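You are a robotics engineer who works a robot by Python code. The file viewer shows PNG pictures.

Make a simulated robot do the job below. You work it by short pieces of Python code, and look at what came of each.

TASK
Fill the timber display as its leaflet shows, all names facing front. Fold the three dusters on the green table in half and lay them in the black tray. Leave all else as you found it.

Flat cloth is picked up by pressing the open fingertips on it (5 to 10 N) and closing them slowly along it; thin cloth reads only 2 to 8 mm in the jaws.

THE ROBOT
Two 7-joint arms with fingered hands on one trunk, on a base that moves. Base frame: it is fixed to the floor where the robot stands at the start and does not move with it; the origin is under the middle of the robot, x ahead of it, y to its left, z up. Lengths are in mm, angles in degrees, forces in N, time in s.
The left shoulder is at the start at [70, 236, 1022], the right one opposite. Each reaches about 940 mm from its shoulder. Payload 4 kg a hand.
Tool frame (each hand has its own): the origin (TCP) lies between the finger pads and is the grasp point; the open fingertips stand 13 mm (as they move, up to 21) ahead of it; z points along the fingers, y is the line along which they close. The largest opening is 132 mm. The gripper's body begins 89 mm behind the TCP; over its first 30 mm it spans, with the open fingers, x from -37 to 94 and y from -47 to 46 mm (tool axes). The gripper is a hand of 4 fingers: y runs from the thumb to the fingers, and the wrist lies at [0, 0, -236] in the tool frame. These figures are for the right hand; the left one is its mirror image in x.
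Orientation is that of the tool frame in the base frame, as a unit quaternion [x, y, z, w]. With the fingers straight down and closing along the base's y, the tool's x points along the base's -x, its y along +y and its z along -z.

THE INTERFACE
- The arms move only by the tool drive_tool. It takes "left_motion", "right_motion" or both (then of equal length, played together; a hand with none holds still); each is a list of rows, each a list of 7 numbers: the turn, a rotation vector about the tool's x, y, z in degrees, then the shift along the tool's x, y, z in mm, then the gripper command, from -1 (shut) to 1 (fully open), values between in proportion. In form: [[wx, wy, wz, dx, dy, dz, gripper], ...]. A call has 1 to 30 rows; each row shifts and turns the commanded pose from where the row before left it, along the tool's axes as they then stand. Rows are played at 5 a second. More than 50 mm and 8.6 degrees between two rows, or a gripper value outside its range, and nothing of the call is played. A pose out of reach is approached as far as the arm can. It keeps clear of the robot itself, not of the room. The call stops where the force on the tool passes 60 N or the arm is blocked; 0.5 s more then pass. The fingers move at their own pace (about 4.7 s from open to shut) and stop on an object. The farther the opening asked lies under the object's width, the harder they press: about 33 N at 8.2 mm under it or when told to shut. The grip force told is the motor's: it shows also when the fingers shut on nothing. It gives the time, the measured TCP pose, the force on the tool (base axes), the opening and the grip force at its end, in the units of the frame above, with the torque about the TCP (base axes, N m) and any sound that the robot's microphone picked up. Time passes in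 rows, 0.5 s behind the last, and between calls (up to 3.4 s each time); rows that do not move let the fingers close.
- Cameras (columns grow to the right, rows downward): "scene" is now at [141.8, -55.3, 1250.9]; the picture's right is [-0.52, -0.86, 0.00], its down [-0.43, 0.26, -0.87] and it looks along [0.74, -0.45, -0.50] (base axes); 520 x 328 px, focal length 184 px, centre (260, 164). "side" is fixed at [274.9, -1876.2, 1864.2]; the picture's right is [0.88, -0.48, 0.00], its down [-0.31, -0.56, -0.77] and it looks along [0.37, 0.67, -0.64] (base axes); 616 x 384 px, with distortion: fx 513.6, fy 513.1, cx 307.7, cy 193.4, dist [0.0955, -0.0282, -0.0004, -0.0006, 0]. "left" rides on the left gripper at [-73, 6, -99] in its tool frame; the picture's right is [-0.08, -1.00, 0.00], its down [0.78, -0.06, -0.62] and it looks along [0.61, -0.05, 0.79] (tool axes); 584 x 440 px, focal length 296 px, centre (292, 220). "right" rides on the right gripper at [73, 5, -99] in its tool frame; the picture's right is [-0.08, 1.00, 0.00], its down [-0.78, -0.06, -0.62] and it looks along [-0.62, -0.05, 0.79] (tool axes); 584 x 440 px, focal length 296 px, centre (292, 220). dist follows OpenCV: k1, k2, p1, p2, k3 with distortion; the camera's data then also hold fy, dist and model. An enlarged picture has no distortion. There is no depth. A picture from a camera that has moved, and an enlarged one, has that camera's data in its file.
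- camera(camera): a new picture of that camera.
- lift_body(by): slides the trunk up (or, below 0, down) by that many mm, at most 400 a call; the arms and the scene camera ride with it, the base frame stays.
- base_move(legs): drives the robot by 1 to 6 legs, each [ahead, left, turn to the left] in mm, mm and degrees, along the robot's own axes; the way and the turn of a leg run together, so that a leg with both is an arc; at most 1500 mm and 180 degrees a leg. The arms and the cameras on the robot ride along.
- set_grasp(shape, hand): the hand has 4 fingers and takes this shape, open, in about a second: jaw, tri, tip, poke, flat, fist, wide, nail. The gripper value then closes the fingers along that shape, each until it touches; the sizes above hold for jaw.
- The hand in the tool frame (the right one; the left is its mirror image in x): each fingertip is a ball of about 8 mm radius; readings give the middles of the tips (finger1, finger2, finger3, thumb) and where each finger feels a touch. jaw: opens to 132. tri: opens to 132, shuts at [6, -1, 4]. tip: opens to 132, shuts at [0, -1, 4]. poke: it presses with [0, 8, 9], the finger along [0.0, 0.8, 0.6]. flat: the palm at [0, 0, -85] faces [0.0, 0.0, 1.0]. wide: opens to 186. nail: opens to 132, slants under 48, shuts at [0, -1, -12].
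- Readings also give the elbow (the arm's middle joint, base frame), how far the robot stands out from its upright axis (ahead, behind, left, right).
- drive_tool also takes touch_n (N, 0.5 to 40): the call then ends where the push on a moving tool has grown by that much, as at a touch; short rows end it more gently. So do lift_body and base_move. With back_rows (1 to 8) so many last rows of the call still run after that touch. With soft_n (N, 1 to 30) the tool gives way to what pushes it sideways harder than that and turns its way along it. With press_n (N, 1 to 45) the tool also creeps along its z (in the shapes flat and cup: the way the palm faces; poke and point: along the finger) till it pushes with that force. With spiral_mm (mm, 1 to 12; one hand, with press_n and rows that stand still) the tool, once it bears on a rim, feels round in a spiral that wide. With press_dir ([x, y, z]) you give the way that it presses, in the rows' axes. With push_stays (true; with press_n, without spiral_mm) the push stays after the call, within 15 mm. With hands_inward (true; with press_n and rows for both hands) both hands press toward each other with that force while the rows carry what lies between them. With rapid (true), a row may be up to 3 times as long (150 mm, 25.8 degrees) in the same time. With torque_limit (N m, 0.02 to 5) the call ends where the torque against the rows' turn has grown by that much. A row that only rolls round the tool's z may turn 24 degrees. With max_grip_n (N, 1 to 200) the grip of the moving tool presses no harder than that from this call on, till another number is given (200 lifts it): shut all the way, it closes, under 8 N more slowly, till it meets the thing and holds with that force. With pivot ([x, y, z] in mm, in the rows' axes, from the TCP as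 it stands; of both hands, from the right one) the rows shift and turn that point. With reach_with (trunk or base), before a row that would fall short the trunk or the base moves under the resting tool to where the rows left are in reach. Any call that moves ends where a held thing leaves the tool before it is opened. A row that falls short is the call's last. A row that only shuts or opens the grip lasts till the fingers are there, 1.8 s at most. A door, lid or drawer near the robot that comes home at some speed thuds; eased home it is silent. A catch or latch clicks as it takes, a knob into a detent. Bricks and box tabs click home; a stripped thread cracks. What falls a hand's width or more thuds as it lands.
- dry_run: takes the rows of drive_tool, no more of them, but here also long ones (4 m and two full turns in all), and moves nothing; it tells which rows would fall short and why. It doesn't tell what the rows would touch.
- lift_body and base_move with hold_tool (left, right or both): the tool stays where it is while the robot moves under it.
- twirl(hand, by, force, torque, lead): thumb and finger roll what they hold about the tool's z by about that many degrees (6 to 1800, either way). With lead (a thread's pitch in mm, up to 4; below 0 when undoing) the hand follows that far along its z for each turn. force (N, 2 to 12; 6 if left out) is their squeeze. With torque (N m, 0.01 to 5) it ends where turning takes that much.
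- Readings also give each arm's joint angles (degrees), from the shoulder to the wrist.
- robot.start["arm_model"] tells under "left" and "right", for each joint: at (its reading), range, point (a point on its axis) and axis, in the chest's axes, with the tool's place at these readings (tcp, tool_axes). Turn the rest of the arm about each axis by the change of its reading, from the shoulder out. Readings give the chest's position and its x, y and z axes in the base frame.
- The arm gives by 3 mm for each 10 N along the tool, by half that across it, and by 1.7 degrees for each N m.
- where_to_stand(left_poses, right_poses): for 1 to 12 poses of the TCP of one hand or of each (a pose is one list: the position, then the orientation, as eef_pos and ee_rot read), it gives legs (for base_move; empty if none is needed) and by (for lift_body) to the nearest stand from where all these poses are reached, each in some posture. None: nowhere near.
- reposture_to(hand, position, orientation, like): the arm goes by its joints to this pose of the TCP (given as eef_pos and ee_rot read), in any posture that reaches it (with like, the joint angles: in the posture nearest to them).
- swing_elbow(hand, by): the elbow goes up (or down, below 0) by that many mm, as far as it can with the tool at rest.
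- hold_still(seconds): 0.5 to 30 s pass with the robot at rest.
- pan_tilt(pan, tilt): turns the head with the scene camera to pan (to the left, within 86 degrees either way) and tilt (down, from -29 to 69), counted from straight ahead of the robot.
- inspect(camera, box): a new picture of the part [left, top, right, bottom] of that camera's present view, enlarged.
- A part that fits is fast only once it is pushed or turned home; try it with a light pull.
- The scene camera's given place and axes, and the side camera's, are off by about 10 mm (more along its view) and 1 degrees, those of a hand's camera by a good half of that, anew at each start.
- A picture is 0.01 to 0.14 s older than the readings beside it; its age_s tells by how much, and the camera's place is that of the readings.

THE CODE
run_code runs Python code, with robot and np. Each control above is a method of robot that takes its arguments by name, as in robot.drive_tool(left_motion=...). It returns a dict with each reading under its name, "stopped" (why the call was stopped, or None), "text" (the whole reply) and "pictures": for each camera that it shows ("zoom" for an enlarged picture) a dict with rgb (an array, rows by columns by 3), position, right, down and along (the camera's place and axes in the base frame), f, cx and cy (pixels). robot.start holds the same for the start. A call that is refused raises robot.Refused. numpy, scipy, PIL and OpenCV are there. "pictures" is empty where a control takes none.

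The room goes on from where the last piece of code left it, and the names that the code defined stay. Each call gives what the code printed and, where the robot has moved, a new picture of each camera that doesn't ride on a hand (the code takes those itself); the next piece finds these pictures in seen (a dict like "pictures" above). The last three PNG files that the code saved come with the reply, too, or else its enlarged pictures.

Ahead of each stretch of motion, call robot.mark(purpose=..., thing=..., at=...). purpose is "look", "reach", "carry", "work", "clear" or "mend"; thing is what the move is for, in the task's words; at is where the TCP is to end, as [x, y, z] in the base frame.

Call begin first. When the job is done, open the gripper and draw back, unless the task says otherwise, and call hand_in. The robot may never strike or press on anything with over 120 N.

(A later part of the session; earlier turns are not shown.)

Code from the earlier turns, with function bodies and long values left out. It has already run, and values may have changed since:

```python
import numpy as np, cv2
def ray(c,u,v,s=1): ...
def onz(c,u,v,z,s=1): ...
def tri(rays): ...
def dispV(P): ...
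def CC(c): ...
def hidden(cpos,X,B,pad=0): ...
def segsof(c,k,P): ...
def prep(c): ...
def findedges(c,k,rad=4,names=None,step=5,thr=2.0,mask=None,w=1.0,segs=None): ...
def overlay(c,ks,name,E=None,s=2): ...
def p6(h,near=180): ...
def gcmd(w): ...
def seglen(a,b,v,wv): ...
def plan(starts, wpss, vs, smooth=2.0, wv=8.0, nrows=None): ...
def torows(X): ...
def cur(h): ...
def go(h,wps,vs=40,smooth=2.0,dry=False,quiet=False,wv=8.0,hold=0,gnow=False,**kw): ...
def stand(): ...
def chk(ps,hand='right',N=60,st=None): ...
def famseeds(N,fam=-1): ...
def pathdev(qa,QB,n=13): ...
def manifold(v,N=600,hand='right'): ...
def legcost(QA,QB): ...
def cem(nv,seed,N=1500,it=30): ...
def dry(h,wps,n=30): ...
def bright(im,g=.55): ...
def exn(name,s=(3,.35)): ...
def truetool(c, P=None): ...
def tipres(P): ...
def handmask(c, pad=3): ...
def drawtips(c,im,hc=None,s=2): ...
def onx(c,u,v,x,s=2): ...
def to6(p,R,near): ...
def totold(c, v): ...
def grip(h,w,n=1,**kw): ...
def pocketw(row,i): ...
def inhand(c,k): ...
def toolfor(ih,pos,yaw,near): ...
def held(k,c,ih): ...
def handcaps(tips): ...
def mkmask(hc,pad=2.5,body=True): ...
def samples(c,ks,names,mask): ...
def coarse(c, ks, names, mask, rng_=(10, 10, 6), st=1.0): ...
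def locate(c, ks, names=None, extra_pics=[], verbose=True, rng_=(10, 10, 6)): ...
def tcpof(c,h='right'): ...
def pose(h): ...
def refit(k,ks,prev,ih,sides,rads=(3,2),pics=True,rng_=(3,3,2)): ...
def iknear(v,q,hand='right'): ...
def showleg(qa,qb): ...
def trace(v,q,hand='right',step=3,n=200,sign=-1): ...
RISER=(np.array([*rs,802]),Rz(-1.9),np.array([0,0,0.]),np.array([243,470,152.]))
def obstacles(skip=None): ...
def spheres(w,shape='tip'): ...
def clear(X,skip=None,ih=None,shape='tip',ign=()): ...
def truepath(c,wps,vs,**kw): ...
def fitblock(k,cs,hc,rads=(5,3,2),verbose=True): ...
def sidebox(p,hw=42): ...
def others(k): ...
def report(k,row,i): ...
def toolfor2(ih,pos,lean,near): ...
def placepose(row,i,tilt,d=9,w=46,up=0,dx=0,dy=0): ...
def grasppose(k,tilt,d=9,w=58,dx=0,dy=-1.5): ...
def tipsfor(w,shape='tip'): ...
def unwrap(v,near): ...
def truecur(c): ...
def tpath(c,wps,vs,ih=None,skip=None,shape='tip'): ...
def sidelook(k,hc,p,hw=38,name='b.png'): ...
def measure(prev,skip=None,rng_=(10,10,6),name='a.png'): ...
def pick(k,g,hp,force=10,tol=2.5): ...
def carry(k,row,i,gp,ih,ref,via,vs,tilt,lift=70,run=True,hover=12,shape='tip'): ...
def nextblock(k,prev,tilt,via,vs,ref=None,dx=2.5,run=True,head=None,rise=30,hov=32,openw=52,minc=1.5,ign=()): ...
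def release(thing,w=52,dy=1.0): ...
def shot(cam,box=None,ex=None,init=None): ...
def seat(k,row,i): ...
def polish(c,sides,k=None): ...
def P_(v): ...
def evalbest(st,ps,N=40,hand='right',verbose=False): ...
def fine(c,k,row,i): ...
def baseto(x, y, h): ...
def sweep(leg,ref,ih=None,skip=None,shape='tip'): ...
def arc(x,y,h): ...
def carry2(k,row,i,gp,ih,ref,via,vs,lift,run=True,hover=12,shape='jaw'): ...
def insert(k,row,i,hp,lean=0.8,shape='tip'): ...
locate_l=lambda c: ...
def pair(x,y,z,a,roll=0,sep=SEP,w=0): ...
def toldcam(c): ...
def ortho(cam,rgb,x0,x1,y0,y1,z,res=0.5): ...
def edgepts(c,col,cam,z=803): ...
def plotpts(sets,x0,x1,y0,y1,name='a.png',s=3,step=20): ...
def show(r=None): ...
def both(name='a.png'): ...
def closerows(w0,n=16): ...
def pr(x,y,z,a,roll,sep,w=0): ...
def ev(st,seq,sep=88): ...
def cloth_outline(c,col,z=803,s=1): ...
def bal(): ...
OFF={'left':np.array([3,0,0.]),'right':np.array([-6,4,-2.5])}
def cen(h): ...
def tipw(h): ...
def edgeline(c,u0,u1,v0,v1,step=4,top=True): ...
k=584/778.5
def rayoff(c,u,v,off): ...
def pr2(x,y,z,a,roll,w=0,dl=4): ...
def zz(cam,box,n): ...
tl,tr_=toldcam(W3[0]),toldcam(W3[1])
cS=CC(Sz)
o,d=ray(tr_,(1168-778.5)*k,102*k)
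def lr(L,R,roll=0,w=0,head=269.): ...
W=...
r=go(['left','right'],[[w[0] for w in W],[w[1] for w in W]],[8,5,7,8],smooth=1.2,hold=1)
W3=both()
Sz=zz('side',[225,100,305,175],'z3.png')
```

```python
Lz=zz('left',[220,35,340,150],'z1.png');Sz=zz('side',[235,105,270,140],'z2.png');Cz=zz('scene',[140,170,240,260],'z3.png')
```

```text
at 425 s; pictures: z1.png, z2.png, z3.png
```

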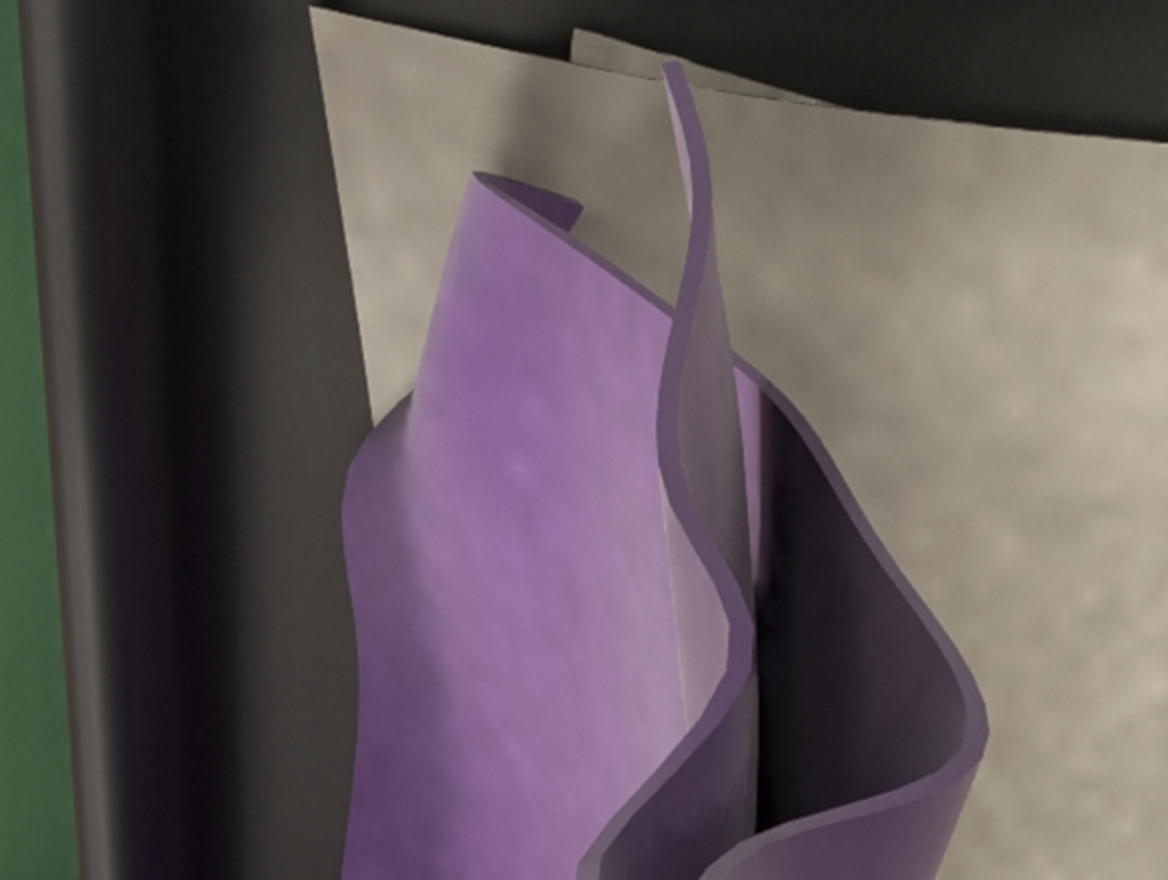

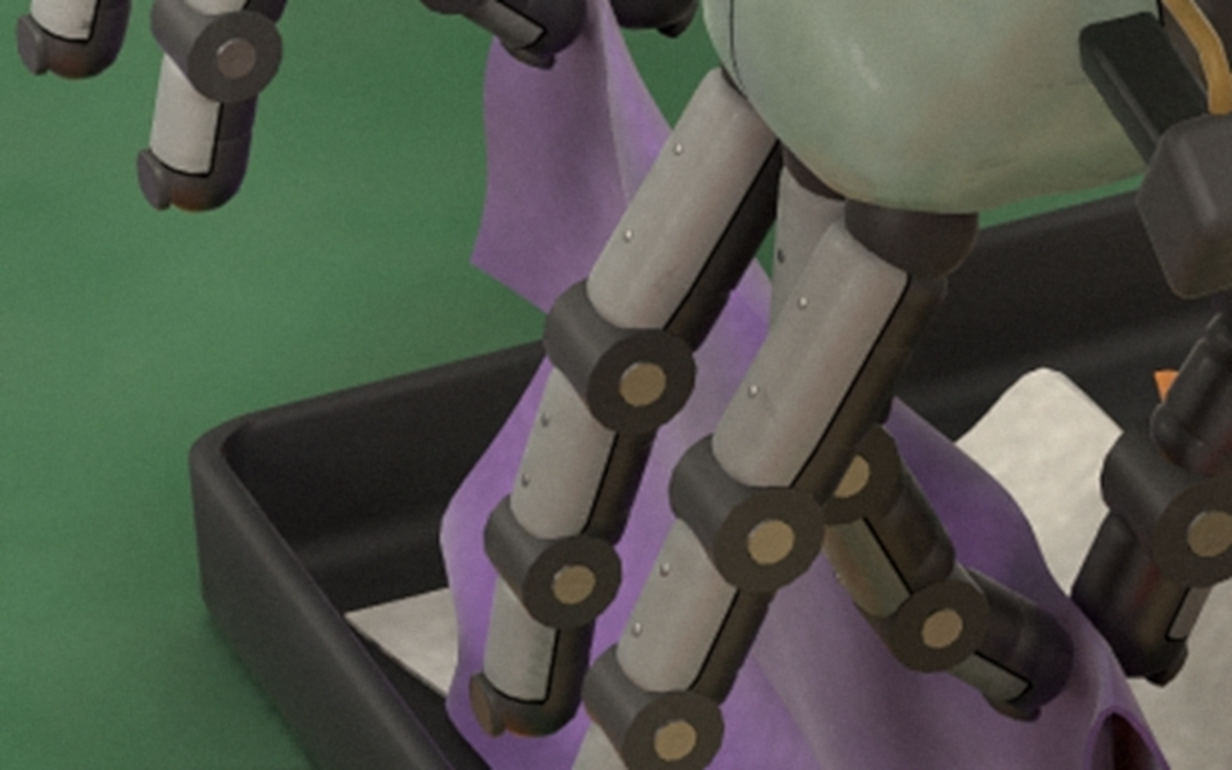

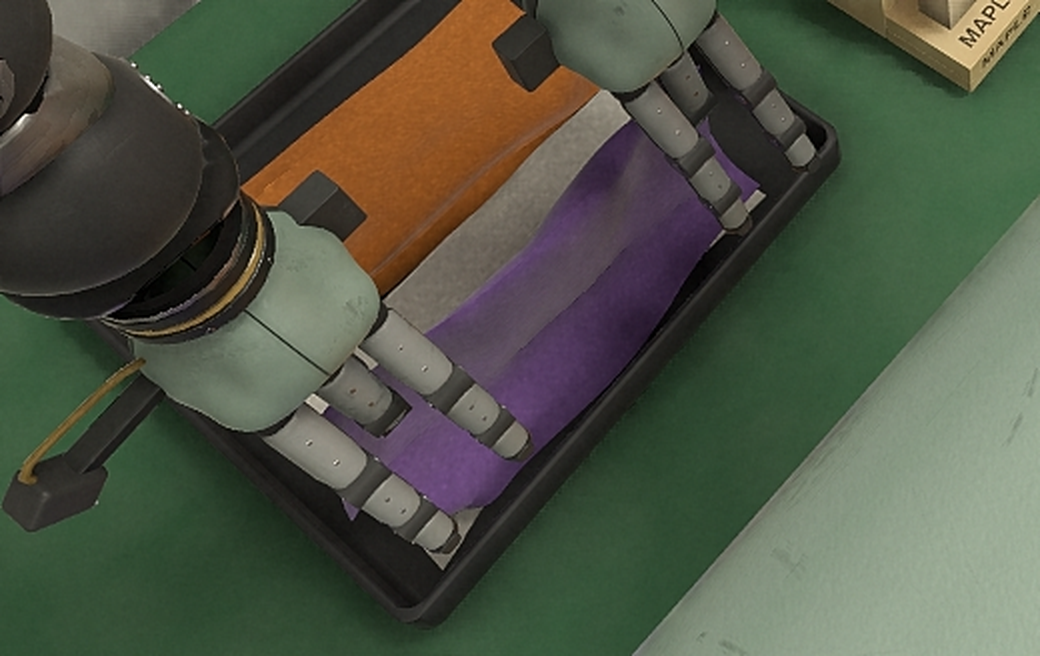

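```python
W=[lr((896,-374,953),(877,-570.5,935)),lr((903,-374,946),(879,-570.5,933))]
r=go(['left','right'],[[w[0] for w in W],[w[1] for w in W]],[7,6],smooth=1.2,hold=1)
show(r);W3=both();Lz=zz('left',[190,35,340,150],'z1.png');Sz=zz('side',[225,100,305,175],'z3.png')
```

```text
left t 426.3 rows 7 stop: None | at [ 905.5 -374.   945.7  268.7   -0.1    0.1] err [-0.5  0.  -0.3 -0.3 -0.1  0.1] F [0.2, 0.2, 0.1] w 0.0 gf 6.7 q [  89.    8. -112.   90.  -68.   -2.   -3.]
right t 426.3 rows 7 stop: None | at [ 873.2 -566.5  930.8  269.     0.1   -0. ] err [ 0.2  0.   0.3 -0.   0.1 -0. ] F [-0.4, 0.2, -0.2] w 0.0 gf 7.4 q [  94.   36. -123.  107.  -59.   -6.  -26.]
left t 426.3 [ 905.6 -374.   945.7  268.7   -0.1    0.1    0. ] F [0.2, 0.2, 0.1] M [-0.03, 0.03, -0.01] w 0.0 gf 6.7 tips [[-22.8, 80.5, 3.0], [0.0, 9.0, 7.5], [22.4, 78.1, 3.9], [0.5, -7.7, 5.4]] q [  89.    8. -112.   90.  -68.   -2.   -3.]
right t 426.3 [ 873.2 -566.5  930.8  269.     0.1   -0.     0. ] F [-0.4, 0.2, -0.2] M [-0.03, -0.08, 0.0] w 0.0 gf 7.4 tips [[22.8, 84.8, 0.5], [-0.3, 8.0, 5.1], [-24.0, 77.9, 4.0], [0.8, -8.9, 4.4]] q [  94.   36. -123.  107.  -59.   -6.  -26.]
stopped None []
at 427 s; pictures: scene, side, a.png, z1.png, z3.png
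```

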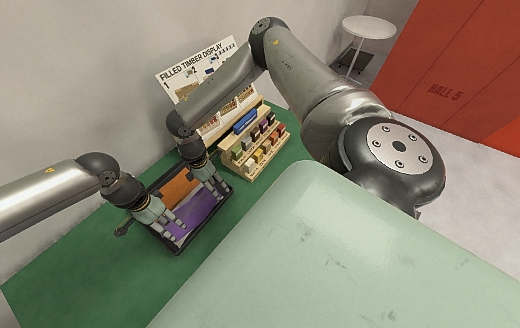

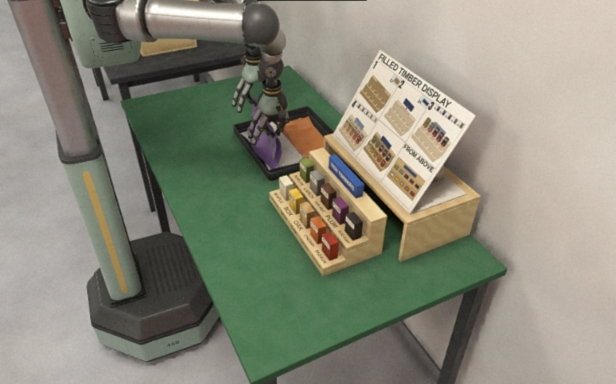

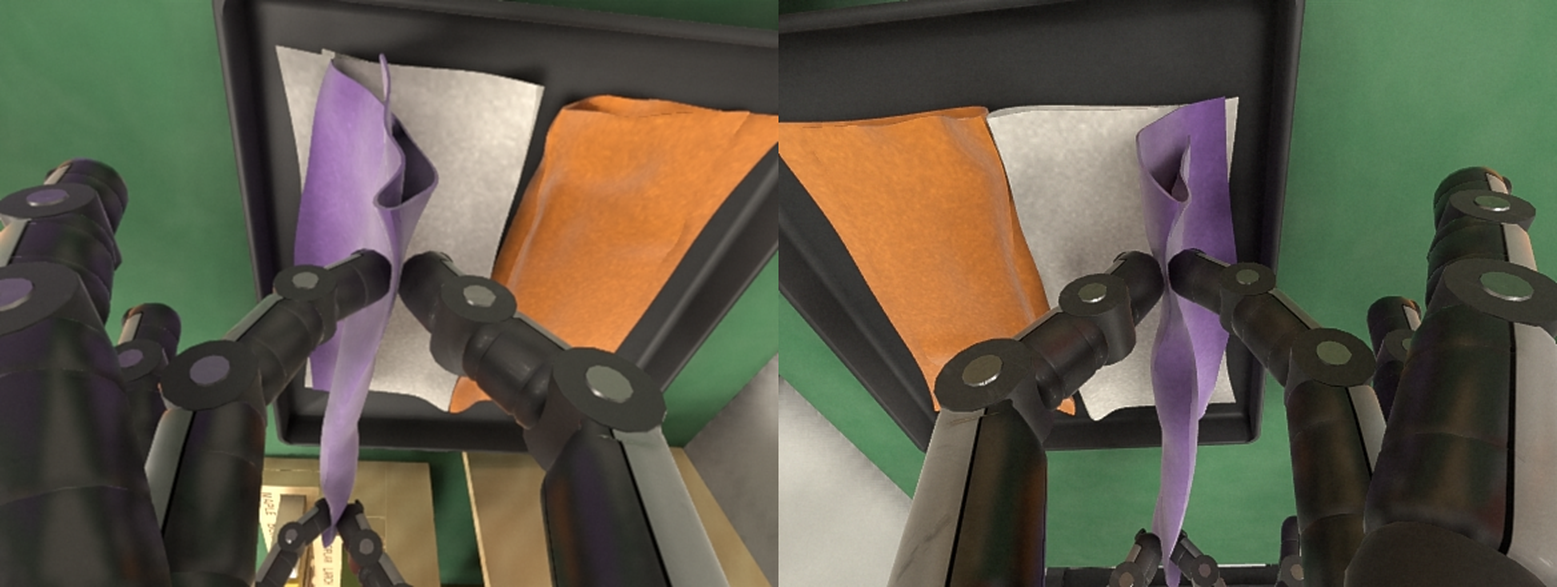

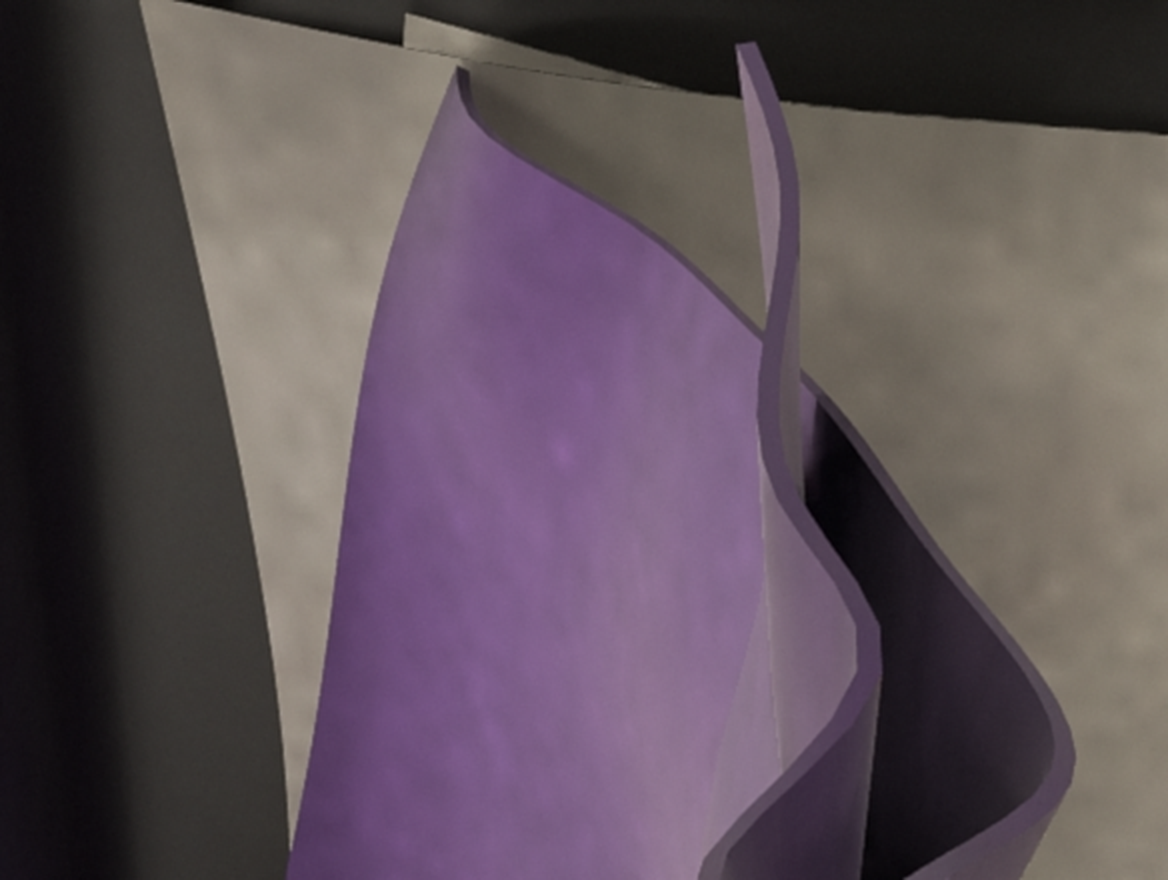

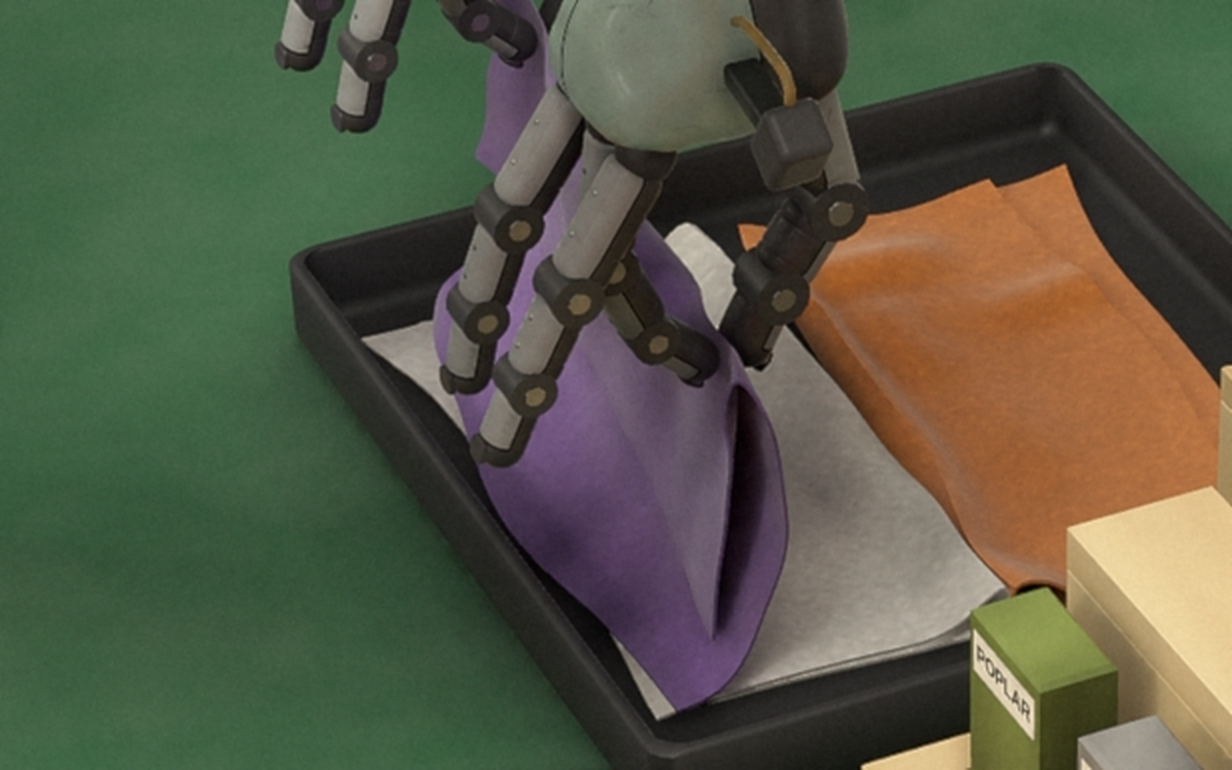

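```python
W=[lr((917,-377,942),(879,-570.5,933)),lr((921,-378,926),(877,-570.5,928))]
r=go(['left','right'],[[w[0] for w in W],[w[1] for w in W]],[7,7],smooth=1.2,hold=1)
show(r);W3=both();Lz=zz('left',[170,35,340,160],'z1.png');Sz=zz('side',[225,100,305,175],'z3.png')
```

```text
left t 428.0 rows 7 stop: None | at [ 923.9 -378.5  925.8  269.2    0.1   -0.1] err [-0.1 -0.5 -0.2  0.2  0.1 -0.1] F [0.3, -0.1, 0.0] w 0.0 gf 7.1 q [  87.    6. -113.   84.  -66.   -1.   -6.]
right t 428.0 rows 7 stop: None | at [ 871.4 -567.   925.5  269.     0.1   -0. ] err [ 0.4 -0.5  0.  -0.   0.1 -0. ] F [-0.6, 0.2, 0.0] w 0.0 gf 6.6 q [  94.   36. -124.  107.  -59.   -6.  -26.]
left t 428.0 [ 923.9 -378.5  925.8  269.2    0.1   -0.1    0. ] F [0.3, -0.1, 0.0] M [0.01, 0.05, 0.0] w 0.0 gf 7.1 tips [[-22.8, 80.5, 3.0], [0.0, 9.0, 7.5], [22.4, 78.1, 3.9], [0.5, -7.7, 5.4]] q [  87.    6. -113.   84.  -66.   -1.   -6.]
right t 428.0 [ 871.4 -567.   925.5  269.     0.1   -0.     0. ] F [-0.6, 0.2, 0.0] M [-0.03, -0.11, 0.01] w 0.0 gf 6.6 tips [[22.8, 84.8, 0.5], [-0.3, 8.0, 5.1], [-24.0, 77.9, 4.0], [0.8, -8.9, 4.4]] q [  94.   36. -124.  107.  -59.   -6.  -26.]
stopped None []
at 428 s; pictures: scene, side, a.png, z1.png, z3.png
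```

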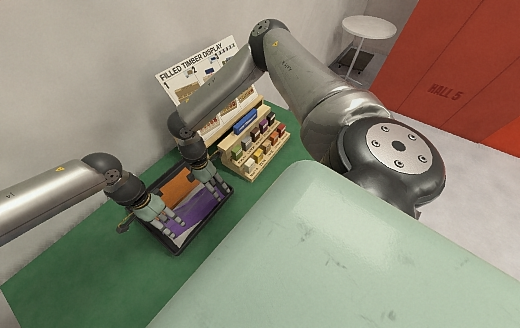

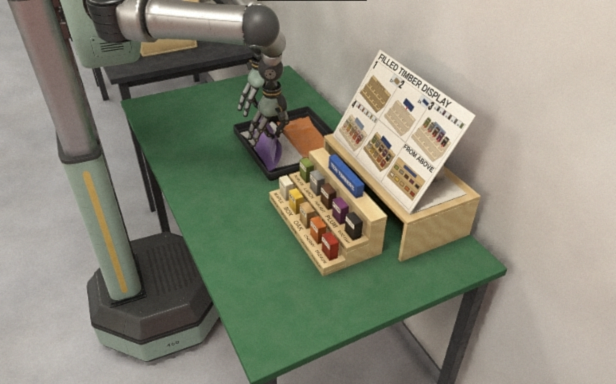

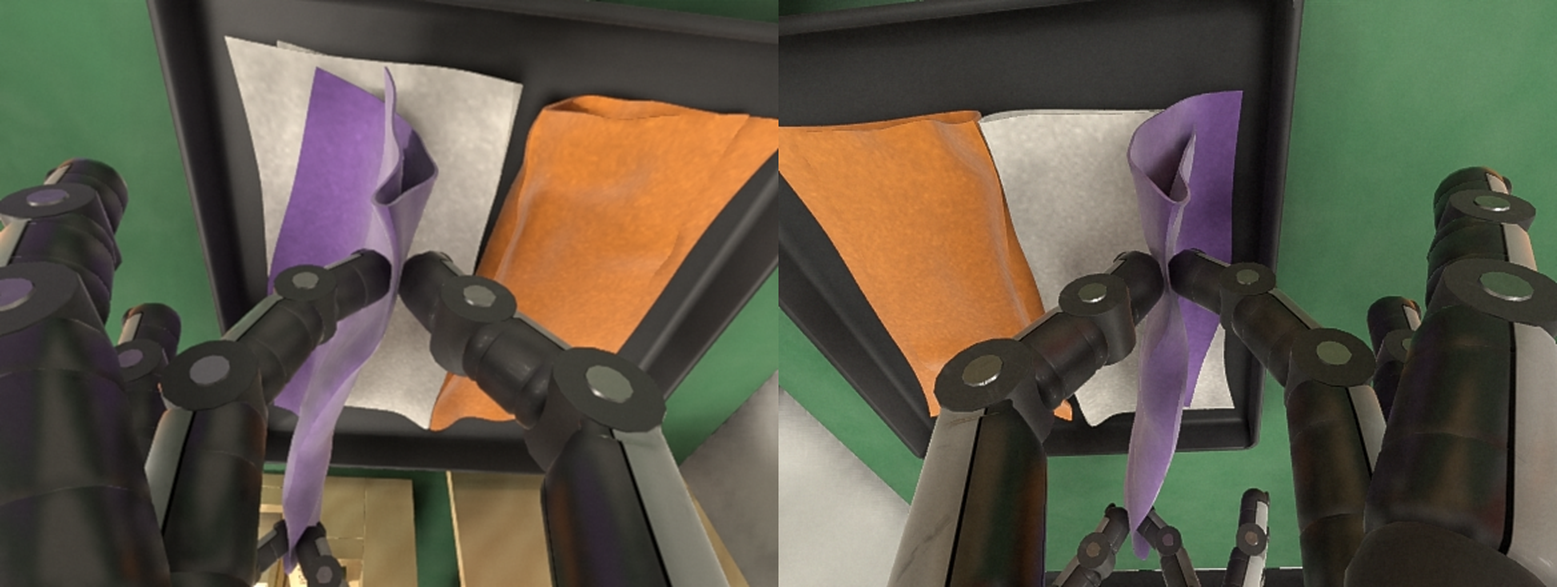

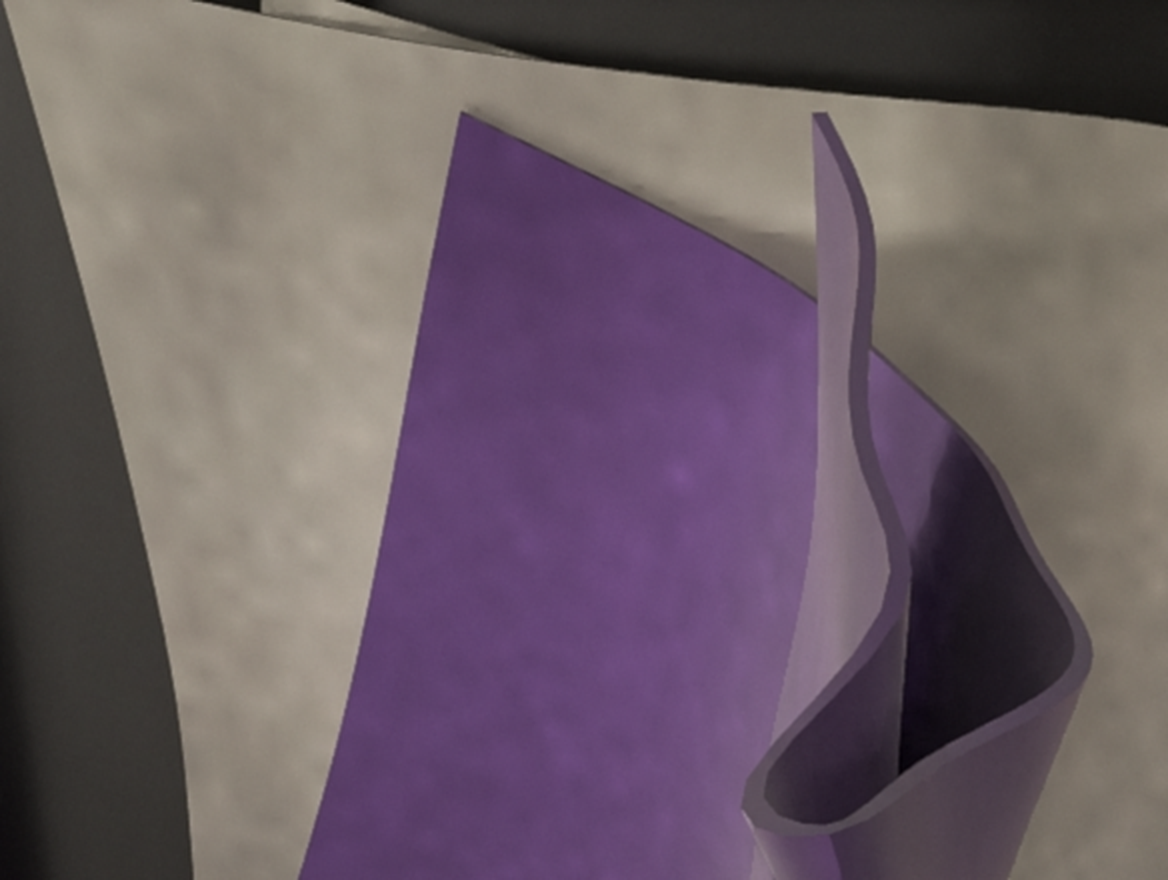

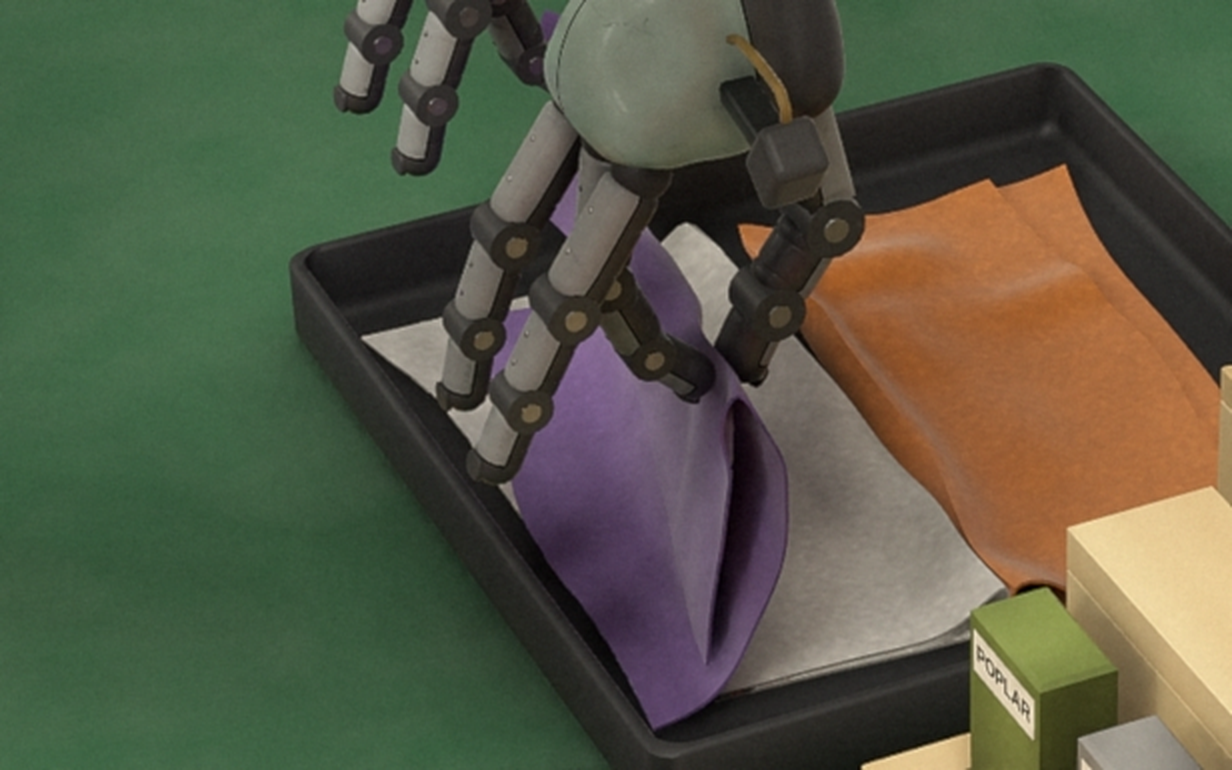

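```python
def LW(c,u,v,z): return onz(toldcam(c),u*k,v*k,z)-OFF['left']
def RW(c,u,v,z): return onz(toldcam(c),(u-778.5)*k,v*k,z+OFF['right'][2])-OFF['right']
print('L long',LW(W3[0],317,67,811),'L short',LW(W3[0],388,68,845))
print('R long',RW(W3[1],1243,91,809),'R short',RW(W3[1],1194,131,826))
cS=CC(Sz);print('R long side',onz(cS,657,730,809,2))
o,d=ray(toldcam(W3[1]),(1194-778.5)*k,131*k);print(tri([ray(cS,707,664,2),(o-OFF['right'],d)]))
print('white corners',LW(W3[0],225,36,809),LW(W3[0],277,41,808),LW(W3[0],522,85,813))
```

```text
L long [ 884.3 -340.   811. ] L short [ 916.8 -333.8  845. ]
R long [ 836.4 -599.6  809. ] R short [ 862.5 -587.5  826. ]
R long side [ 838.8 -598.4  809. ]
(array([ 862.9, -586. ,  819.8]), [0.7, 0.7])
white corners [ 843.4 -330.6  809. ] [ 866.2 -331.1  808. ] [ 980.4 -341.1  813. ]
at 428 s; pictures: none, as the robot has not moved
```

```python
W=[lr((903,-375,912),(868,-571,926)),lr((893,-375,899),(864,-571,925))]
r=go(['left','right'],[[w[0] for w in W],[w[1] for w in W]],[8,7],smooth=1.2,hold=1)
show(r);W3=both();Lz=zz('left',[190,35,370,170],'z1.png');Sz=zz('side',[225,100,305,175],'z3.png')
```

```text
left t 430.0 rows 8 stop: None | at [ 896.2 -374.3  899.3  269.2    0.1   -0.1] err [ 0.2  0.7  0.3  0.2  0.1 -0.1] F [0.0, 0.3, 0.3] w 0.0 gf 7.2 q [  84.    6. -114.   87.  -65.   -5.   -4.]
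right t 430.0 rows 8 stop: None | at [ 857.3 -566.8  922.   269.     0.1   -0. ] err [-0.7  0.2 -0.5 -0.   0.1 -0. ] F [-0.3, 0.4, -0.2] w 0.0 gf 6.2 q [  93.   37. -124.  109.  -59.   -8.  -26.]
left t 430.0 [ 896.1 -374.4  899.3  269.2    0.1   -0.1    0. ] F [0.0, 0.3, 0.3] M [-0.06, -0.01, -0.01] w 0.0 gf 7.2 tips [[-22.8, 80.5, 3.0], [0.0, 9.0, 7.5], [22.4, 78.1, 3.9], [0.5, -7.7, 5.4]] q [  84.    6. -114.   87.  -65.   -5.   -4.]
right t 430.0 [ 857.4 -566.8  922.1  269.     0.1   -0.     0. ] F [-0.3, 0.4, -0.2] M [-0.07, -0.07, 0.01] w 0.0 gf 6.2 tips [[22.8, 84.8, 0.5], [-0.3, 8.0, 5.1], [-24.0, 77.9, 4.0], [0.8, -8.9, 4.4]] q [  93.   37. -124.  109.  -59.   -8.  -26.]
stopped None []
at 431 s; pictures: scene, side, a.png, z1.png, z3.png
```

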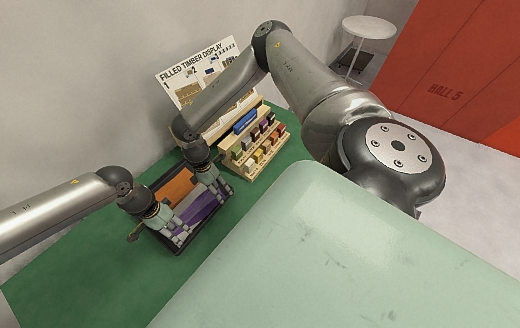

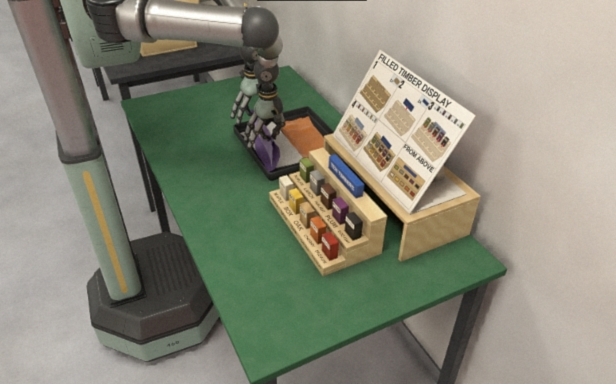

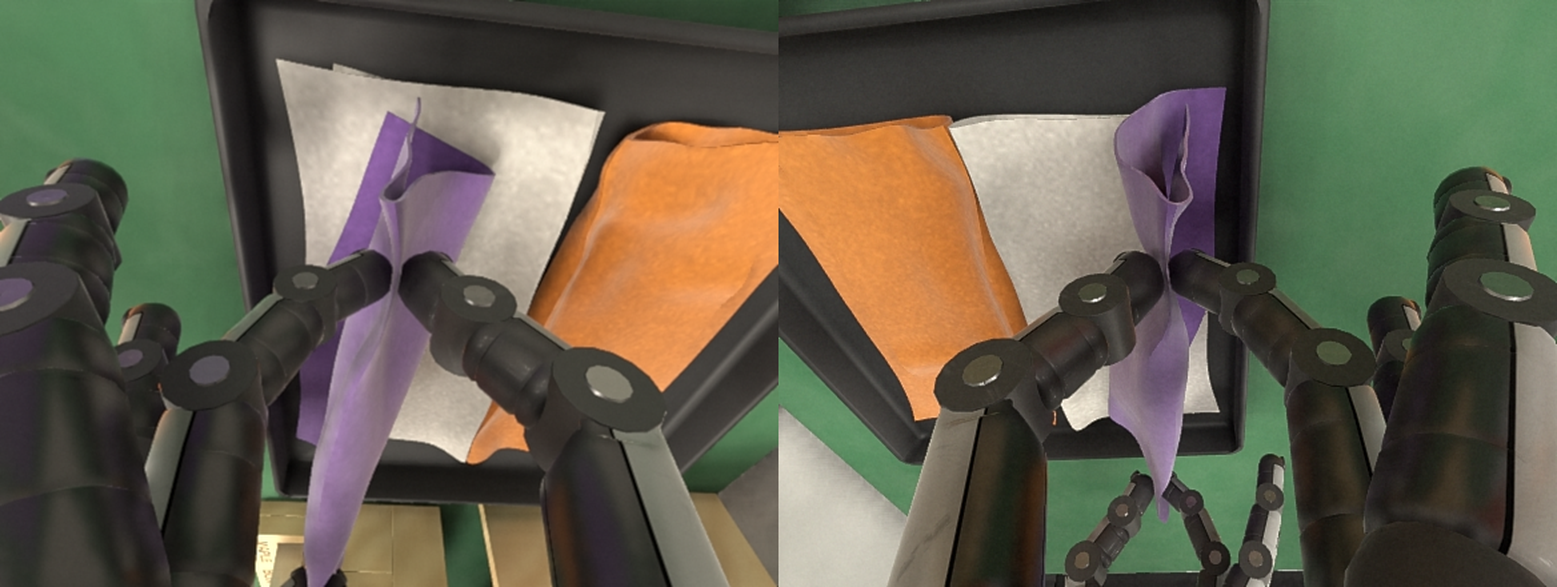

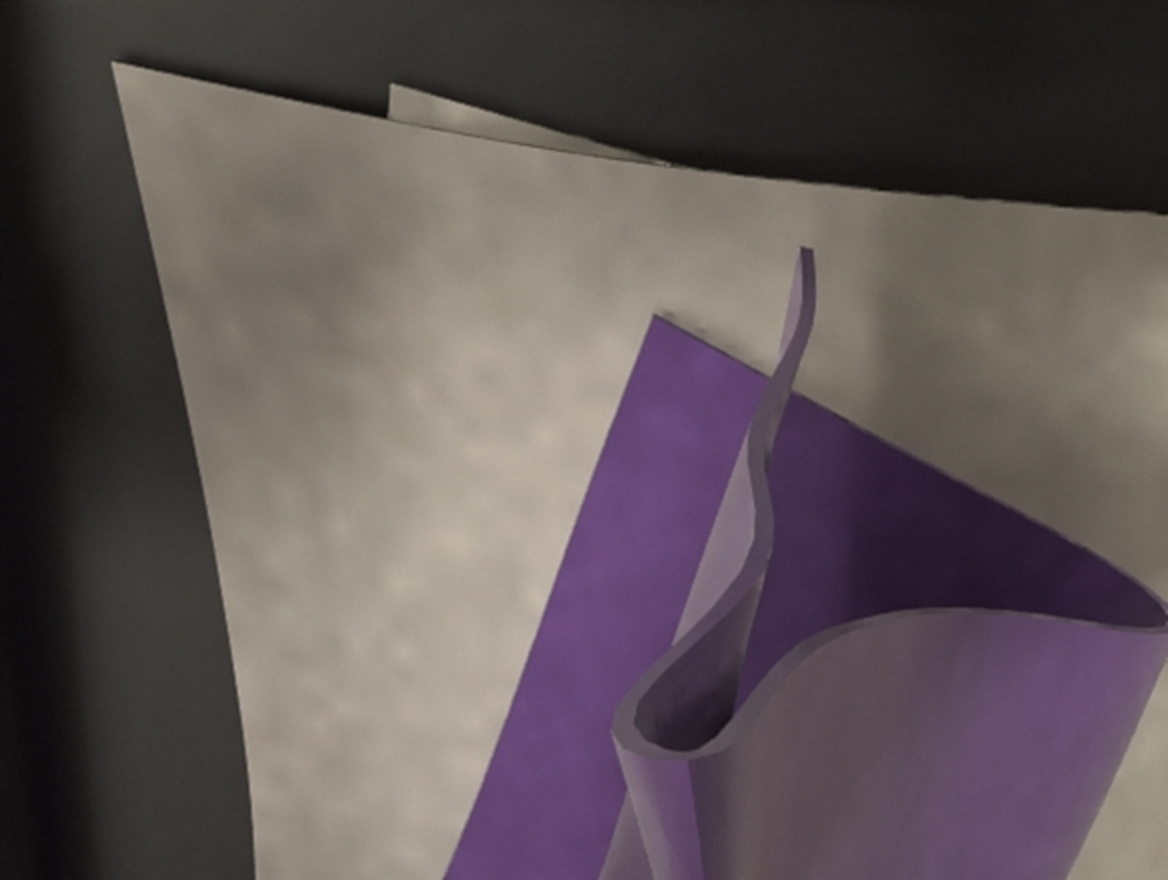

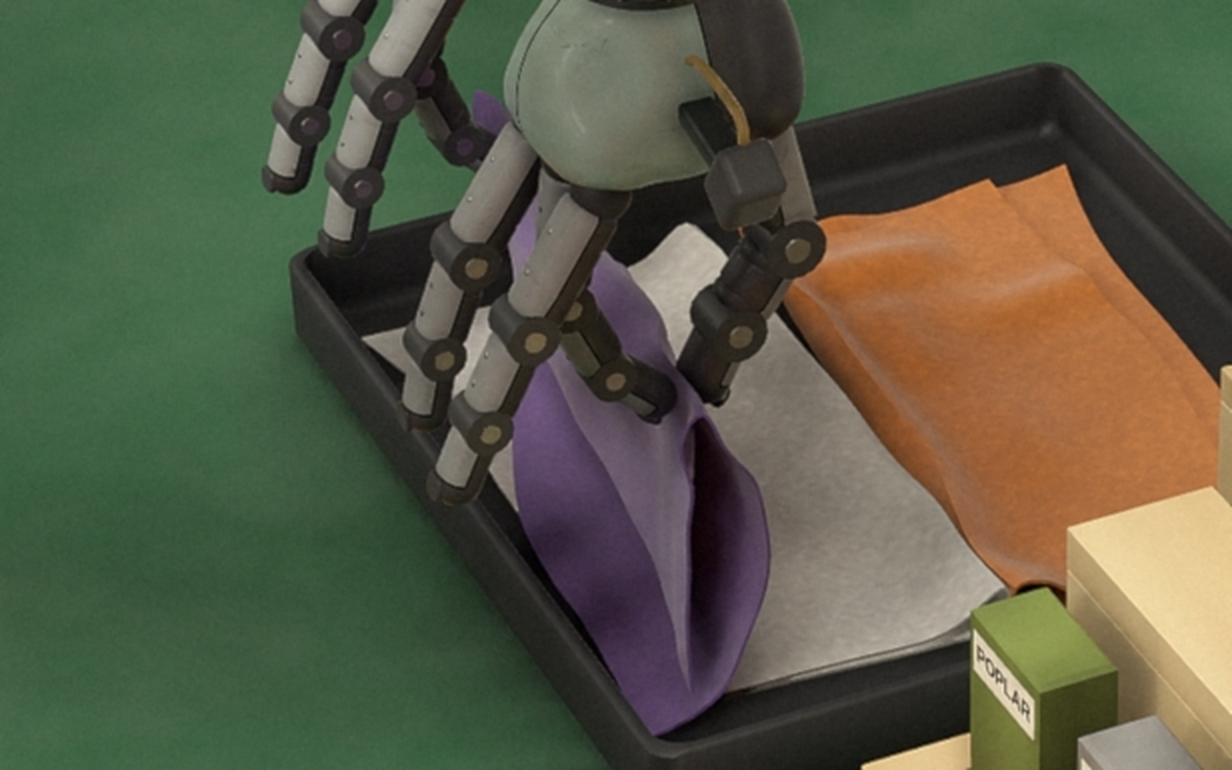

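```python
print('L long',LW(W3[0],388,112,811),'L short',LW(W3[0],419,97,820),'apex',LW(W3[0],494,175,822))
print('R long',RW(W3[1],1226,87,809),'R short',RW(W3[1],1187,103,818))
cS=CC(Sz);print('R long side',onz(cS,657,735,809,2))
o,d=ray(toldcam(W3[1]),(1187-778.5)*k,103*k);print(tri([ray(cS,691,692,2),(o-OFF['right'],d)]))
Cz=zz('scene',[150,170,240,255],'z3.png');Rz_=zz('right',[220,50,380,200],'z2.png');Sz2=zz('side',[245,125,285,175],'z1.png')
```

```text
L long [ 890.1 -347.3  811. ] L short [ 902.1 -338.9  820. ] apex [ 938.7 -368.   822. ]
R long [ 831.3 -602.7  809. ] R short [ 851.1 -599.3  818. ]
R long side [ 837.6 -600.9  809. ]
(array([ 851.1, -600. ,  821.4]), [0.1, 0.1])
at 431 s; pictures: z3.png, z2.png, z1.png
```

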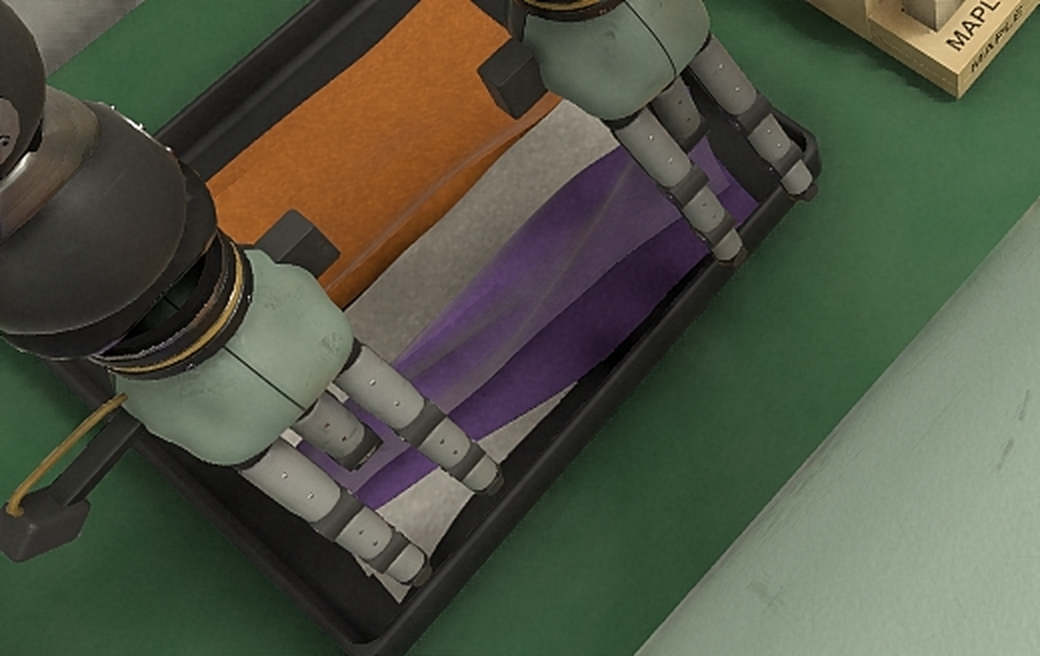

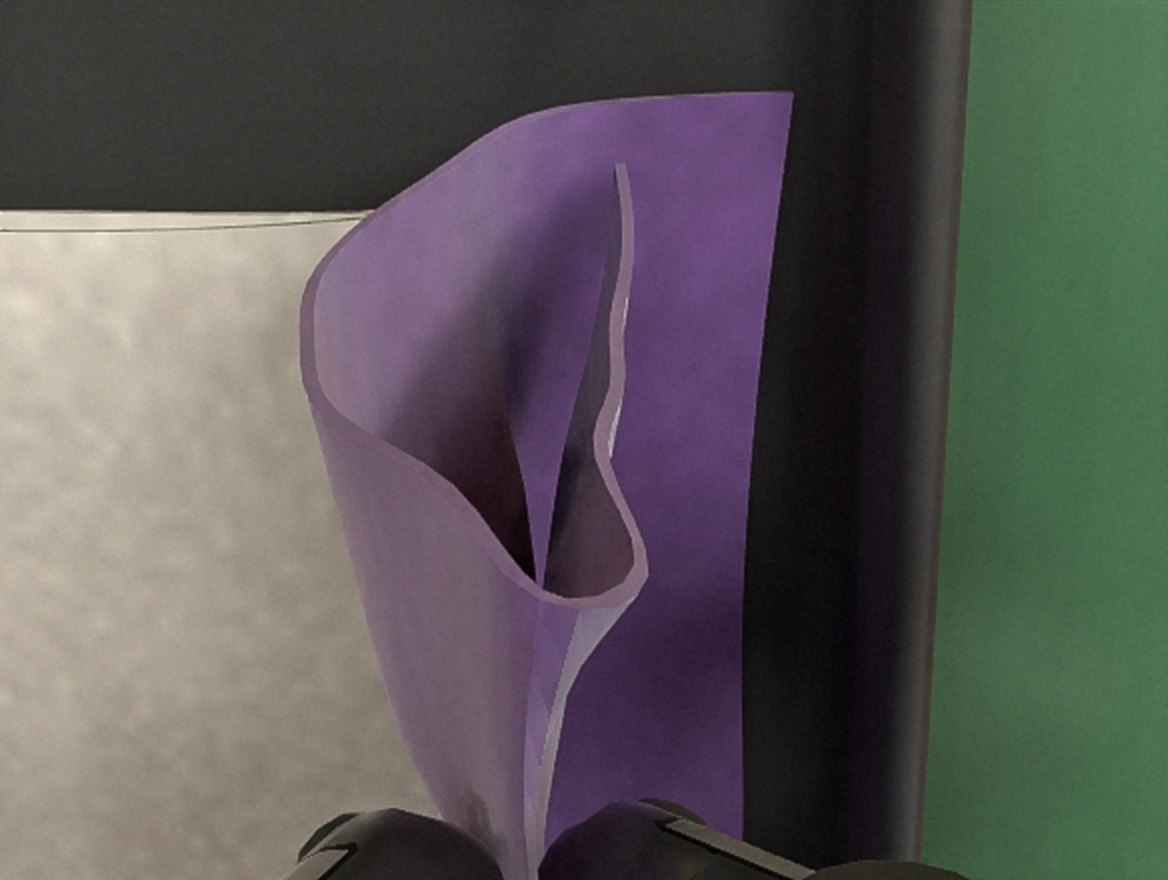

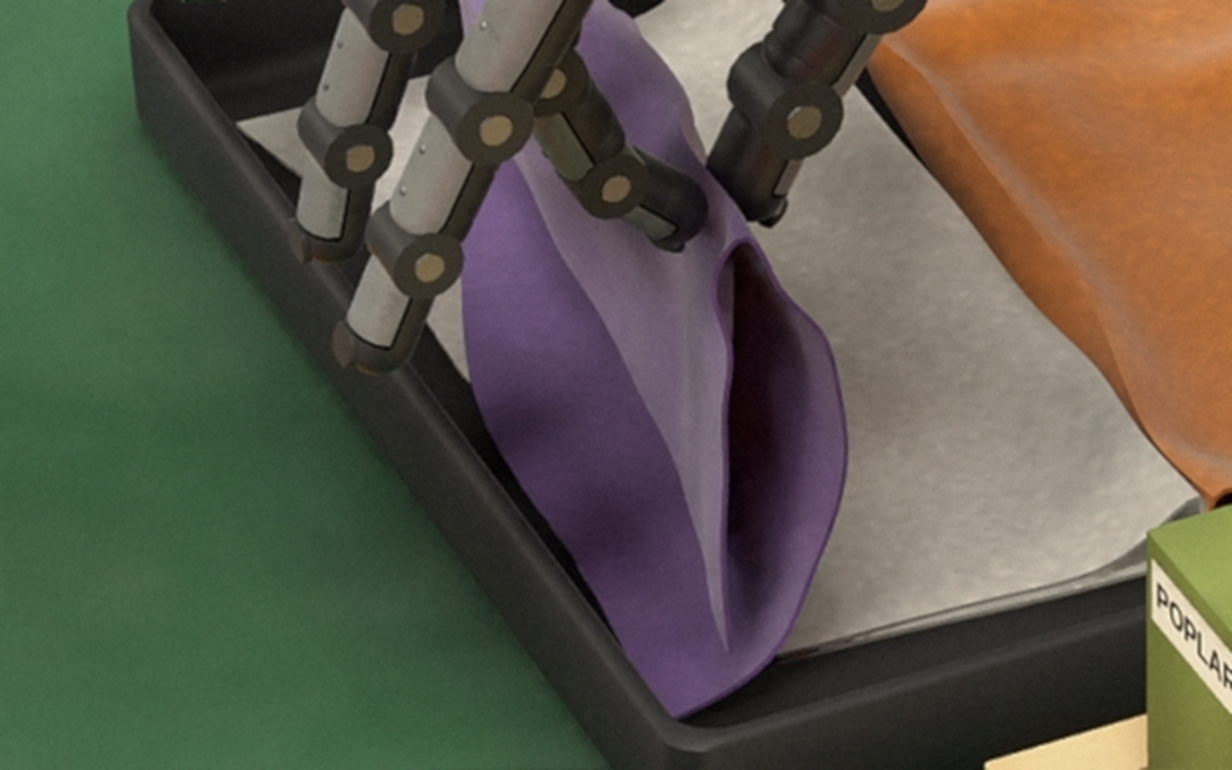

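```python
for v in ([945,-599,836,257,0,0,0],[960,-599,836,257,0,0,30],[945,-599,836,269,0,0,0],[945,-599,836,262,10,0,0],[945,-599,836,262,-10,0,0],[972,-588,845,263,0,0,0],[985,-588,845,263,0,0,30],[985,-588,845,263,10,0,30],[985,-588,845,263,-10,0,30],[972,-575,845,266,0,0,0],[985,-575,845,266,0,0,30]):
    print(v,clear(np.array([v],float),shape='tip'))
print(RISER)
for k_,b_ in obstacles().items():
    o_,Rk,lo,hi=b_;C=np.array([[a_,b2,c2] for a_ in(lo[0],hi[0]) for b2 in(lo[1],hi[1]) for c2 in(lo[2],hi[2])])@Rk.T+o_
    print(k_,C.min(0).round(),C.max(0).round())
print('right wall foot/rim',RW(W3[1],1100,5,831))
```

```text
[945, -599, 836, 257, 0, 0, 0] [(21.2, 'f2', 'table', 0), (21.5, 'f3', 'table', 0), (22.5, 'thumb', 'table', 0), (23.7, 'f1', 'table', 0)]
[960, -599, 836, 257, 0, 0, 30] [(21.2, 'f2', 'table', 0), (21.5, 'f3', 'table', 0), (22.5, 'thumb', 'table', 0), (23.7, 'f1', 'table', 0)]
[945, -599, 836, 269, 0, 0, 0] [(21.2, 'f2', 'table', 0), (21.5, 'f3', 'table', 0), (22.5, 'thumb', 'table', 0), (23.7, 'f1', 'table', 0)]
[945, -599, 836, 262, 10, 0, 0] [(18.3, 'camera', 'step3', 0), (19.8, 'f1', 'table', 0), (21.3, 'f2', 'table', 0), (22.5, 'thumb', 'table', 0)]
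[945, -599, 836, 262, -10, 0, 0] [(17.5, 'f3', 'table', 0), (21.3, 'f2', 'table', 0), (22.5, 'thumb', 'table', 0)]
[972, -588, 845, 263, 0, 0, 0] []
[985, -588, 845, 263, 0, 0, 30] [(12.8, 'camera', 'riser', 0)]
[985, -588, 845, 263, 10, 0, 30] [(13.8, 'camera', 'riser', 0), (16.2, 'body', 'riser', 0)]
[985, -588, 845, 263, -10, 0, 30] [(20.8, 'camera', 'riser', 0)]
[972, -575, 845, 266, 0, 0, 0] []
[985, -575, 845, 266, 0, 0, 30] [(14.2, 'camera', 'riser', 0)]
(array([  987.1, -1140.7,   802. ]), array([[ 1.,  0.,  0.],
       [-0.,  1.,  0.],
       [ 0.,  0.,  1.]]), array([0., 0., 0.]), array([243., 470., 152.]))
bog [  869. -1073.   862.] [  896. -1027.   941.]
plum [  870. -1003.   862.] [ 897. -956.  941.]
walnut [ 872. -933.  862.] [ 899. -886.  941.]
larch [ 874. -863.  862.] [ 902. -816.  941.]
poplar [ 877. -792.  862.] [ 904. -745.  941.]
padauk [  798. -1071.   816.] [  825. -1024.   895.]
cherry [  800. -1000.   816.] [ 828. -954.  895.]
oak [ 803. -930.  816.] [ 830. -884.  895.]
box [ 804. -860.  816.] [ 831. -813.  895.]
maple [ 806. -790.  816.] [ 834. -743.  895.]
hdr [ 927. -990.  933.] [ 954. -830.  989.]
step1 [  769. -1091.   802.] [ 970. -726.  832.]
step2 [  839. -1091.   802.] [ 970. -728.  878.]
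step3 [  909. -1091.   802.] [ 970. -730.  945.]
riser [  987. -1149.   802.] [1246. -671.  954.]
leaflet [ 1012. -1125.   948.] [1181. -690. 1218.]
wall [ 1208. -2103.     0.] [1401.  699. 2000.]
table [  470. -1307.   772.] [1271.  117.  802.]
right wall foot/rim [ 883.4 -641.3  831. ]
at 431 s; pictures: none, as the robot has not moved
```

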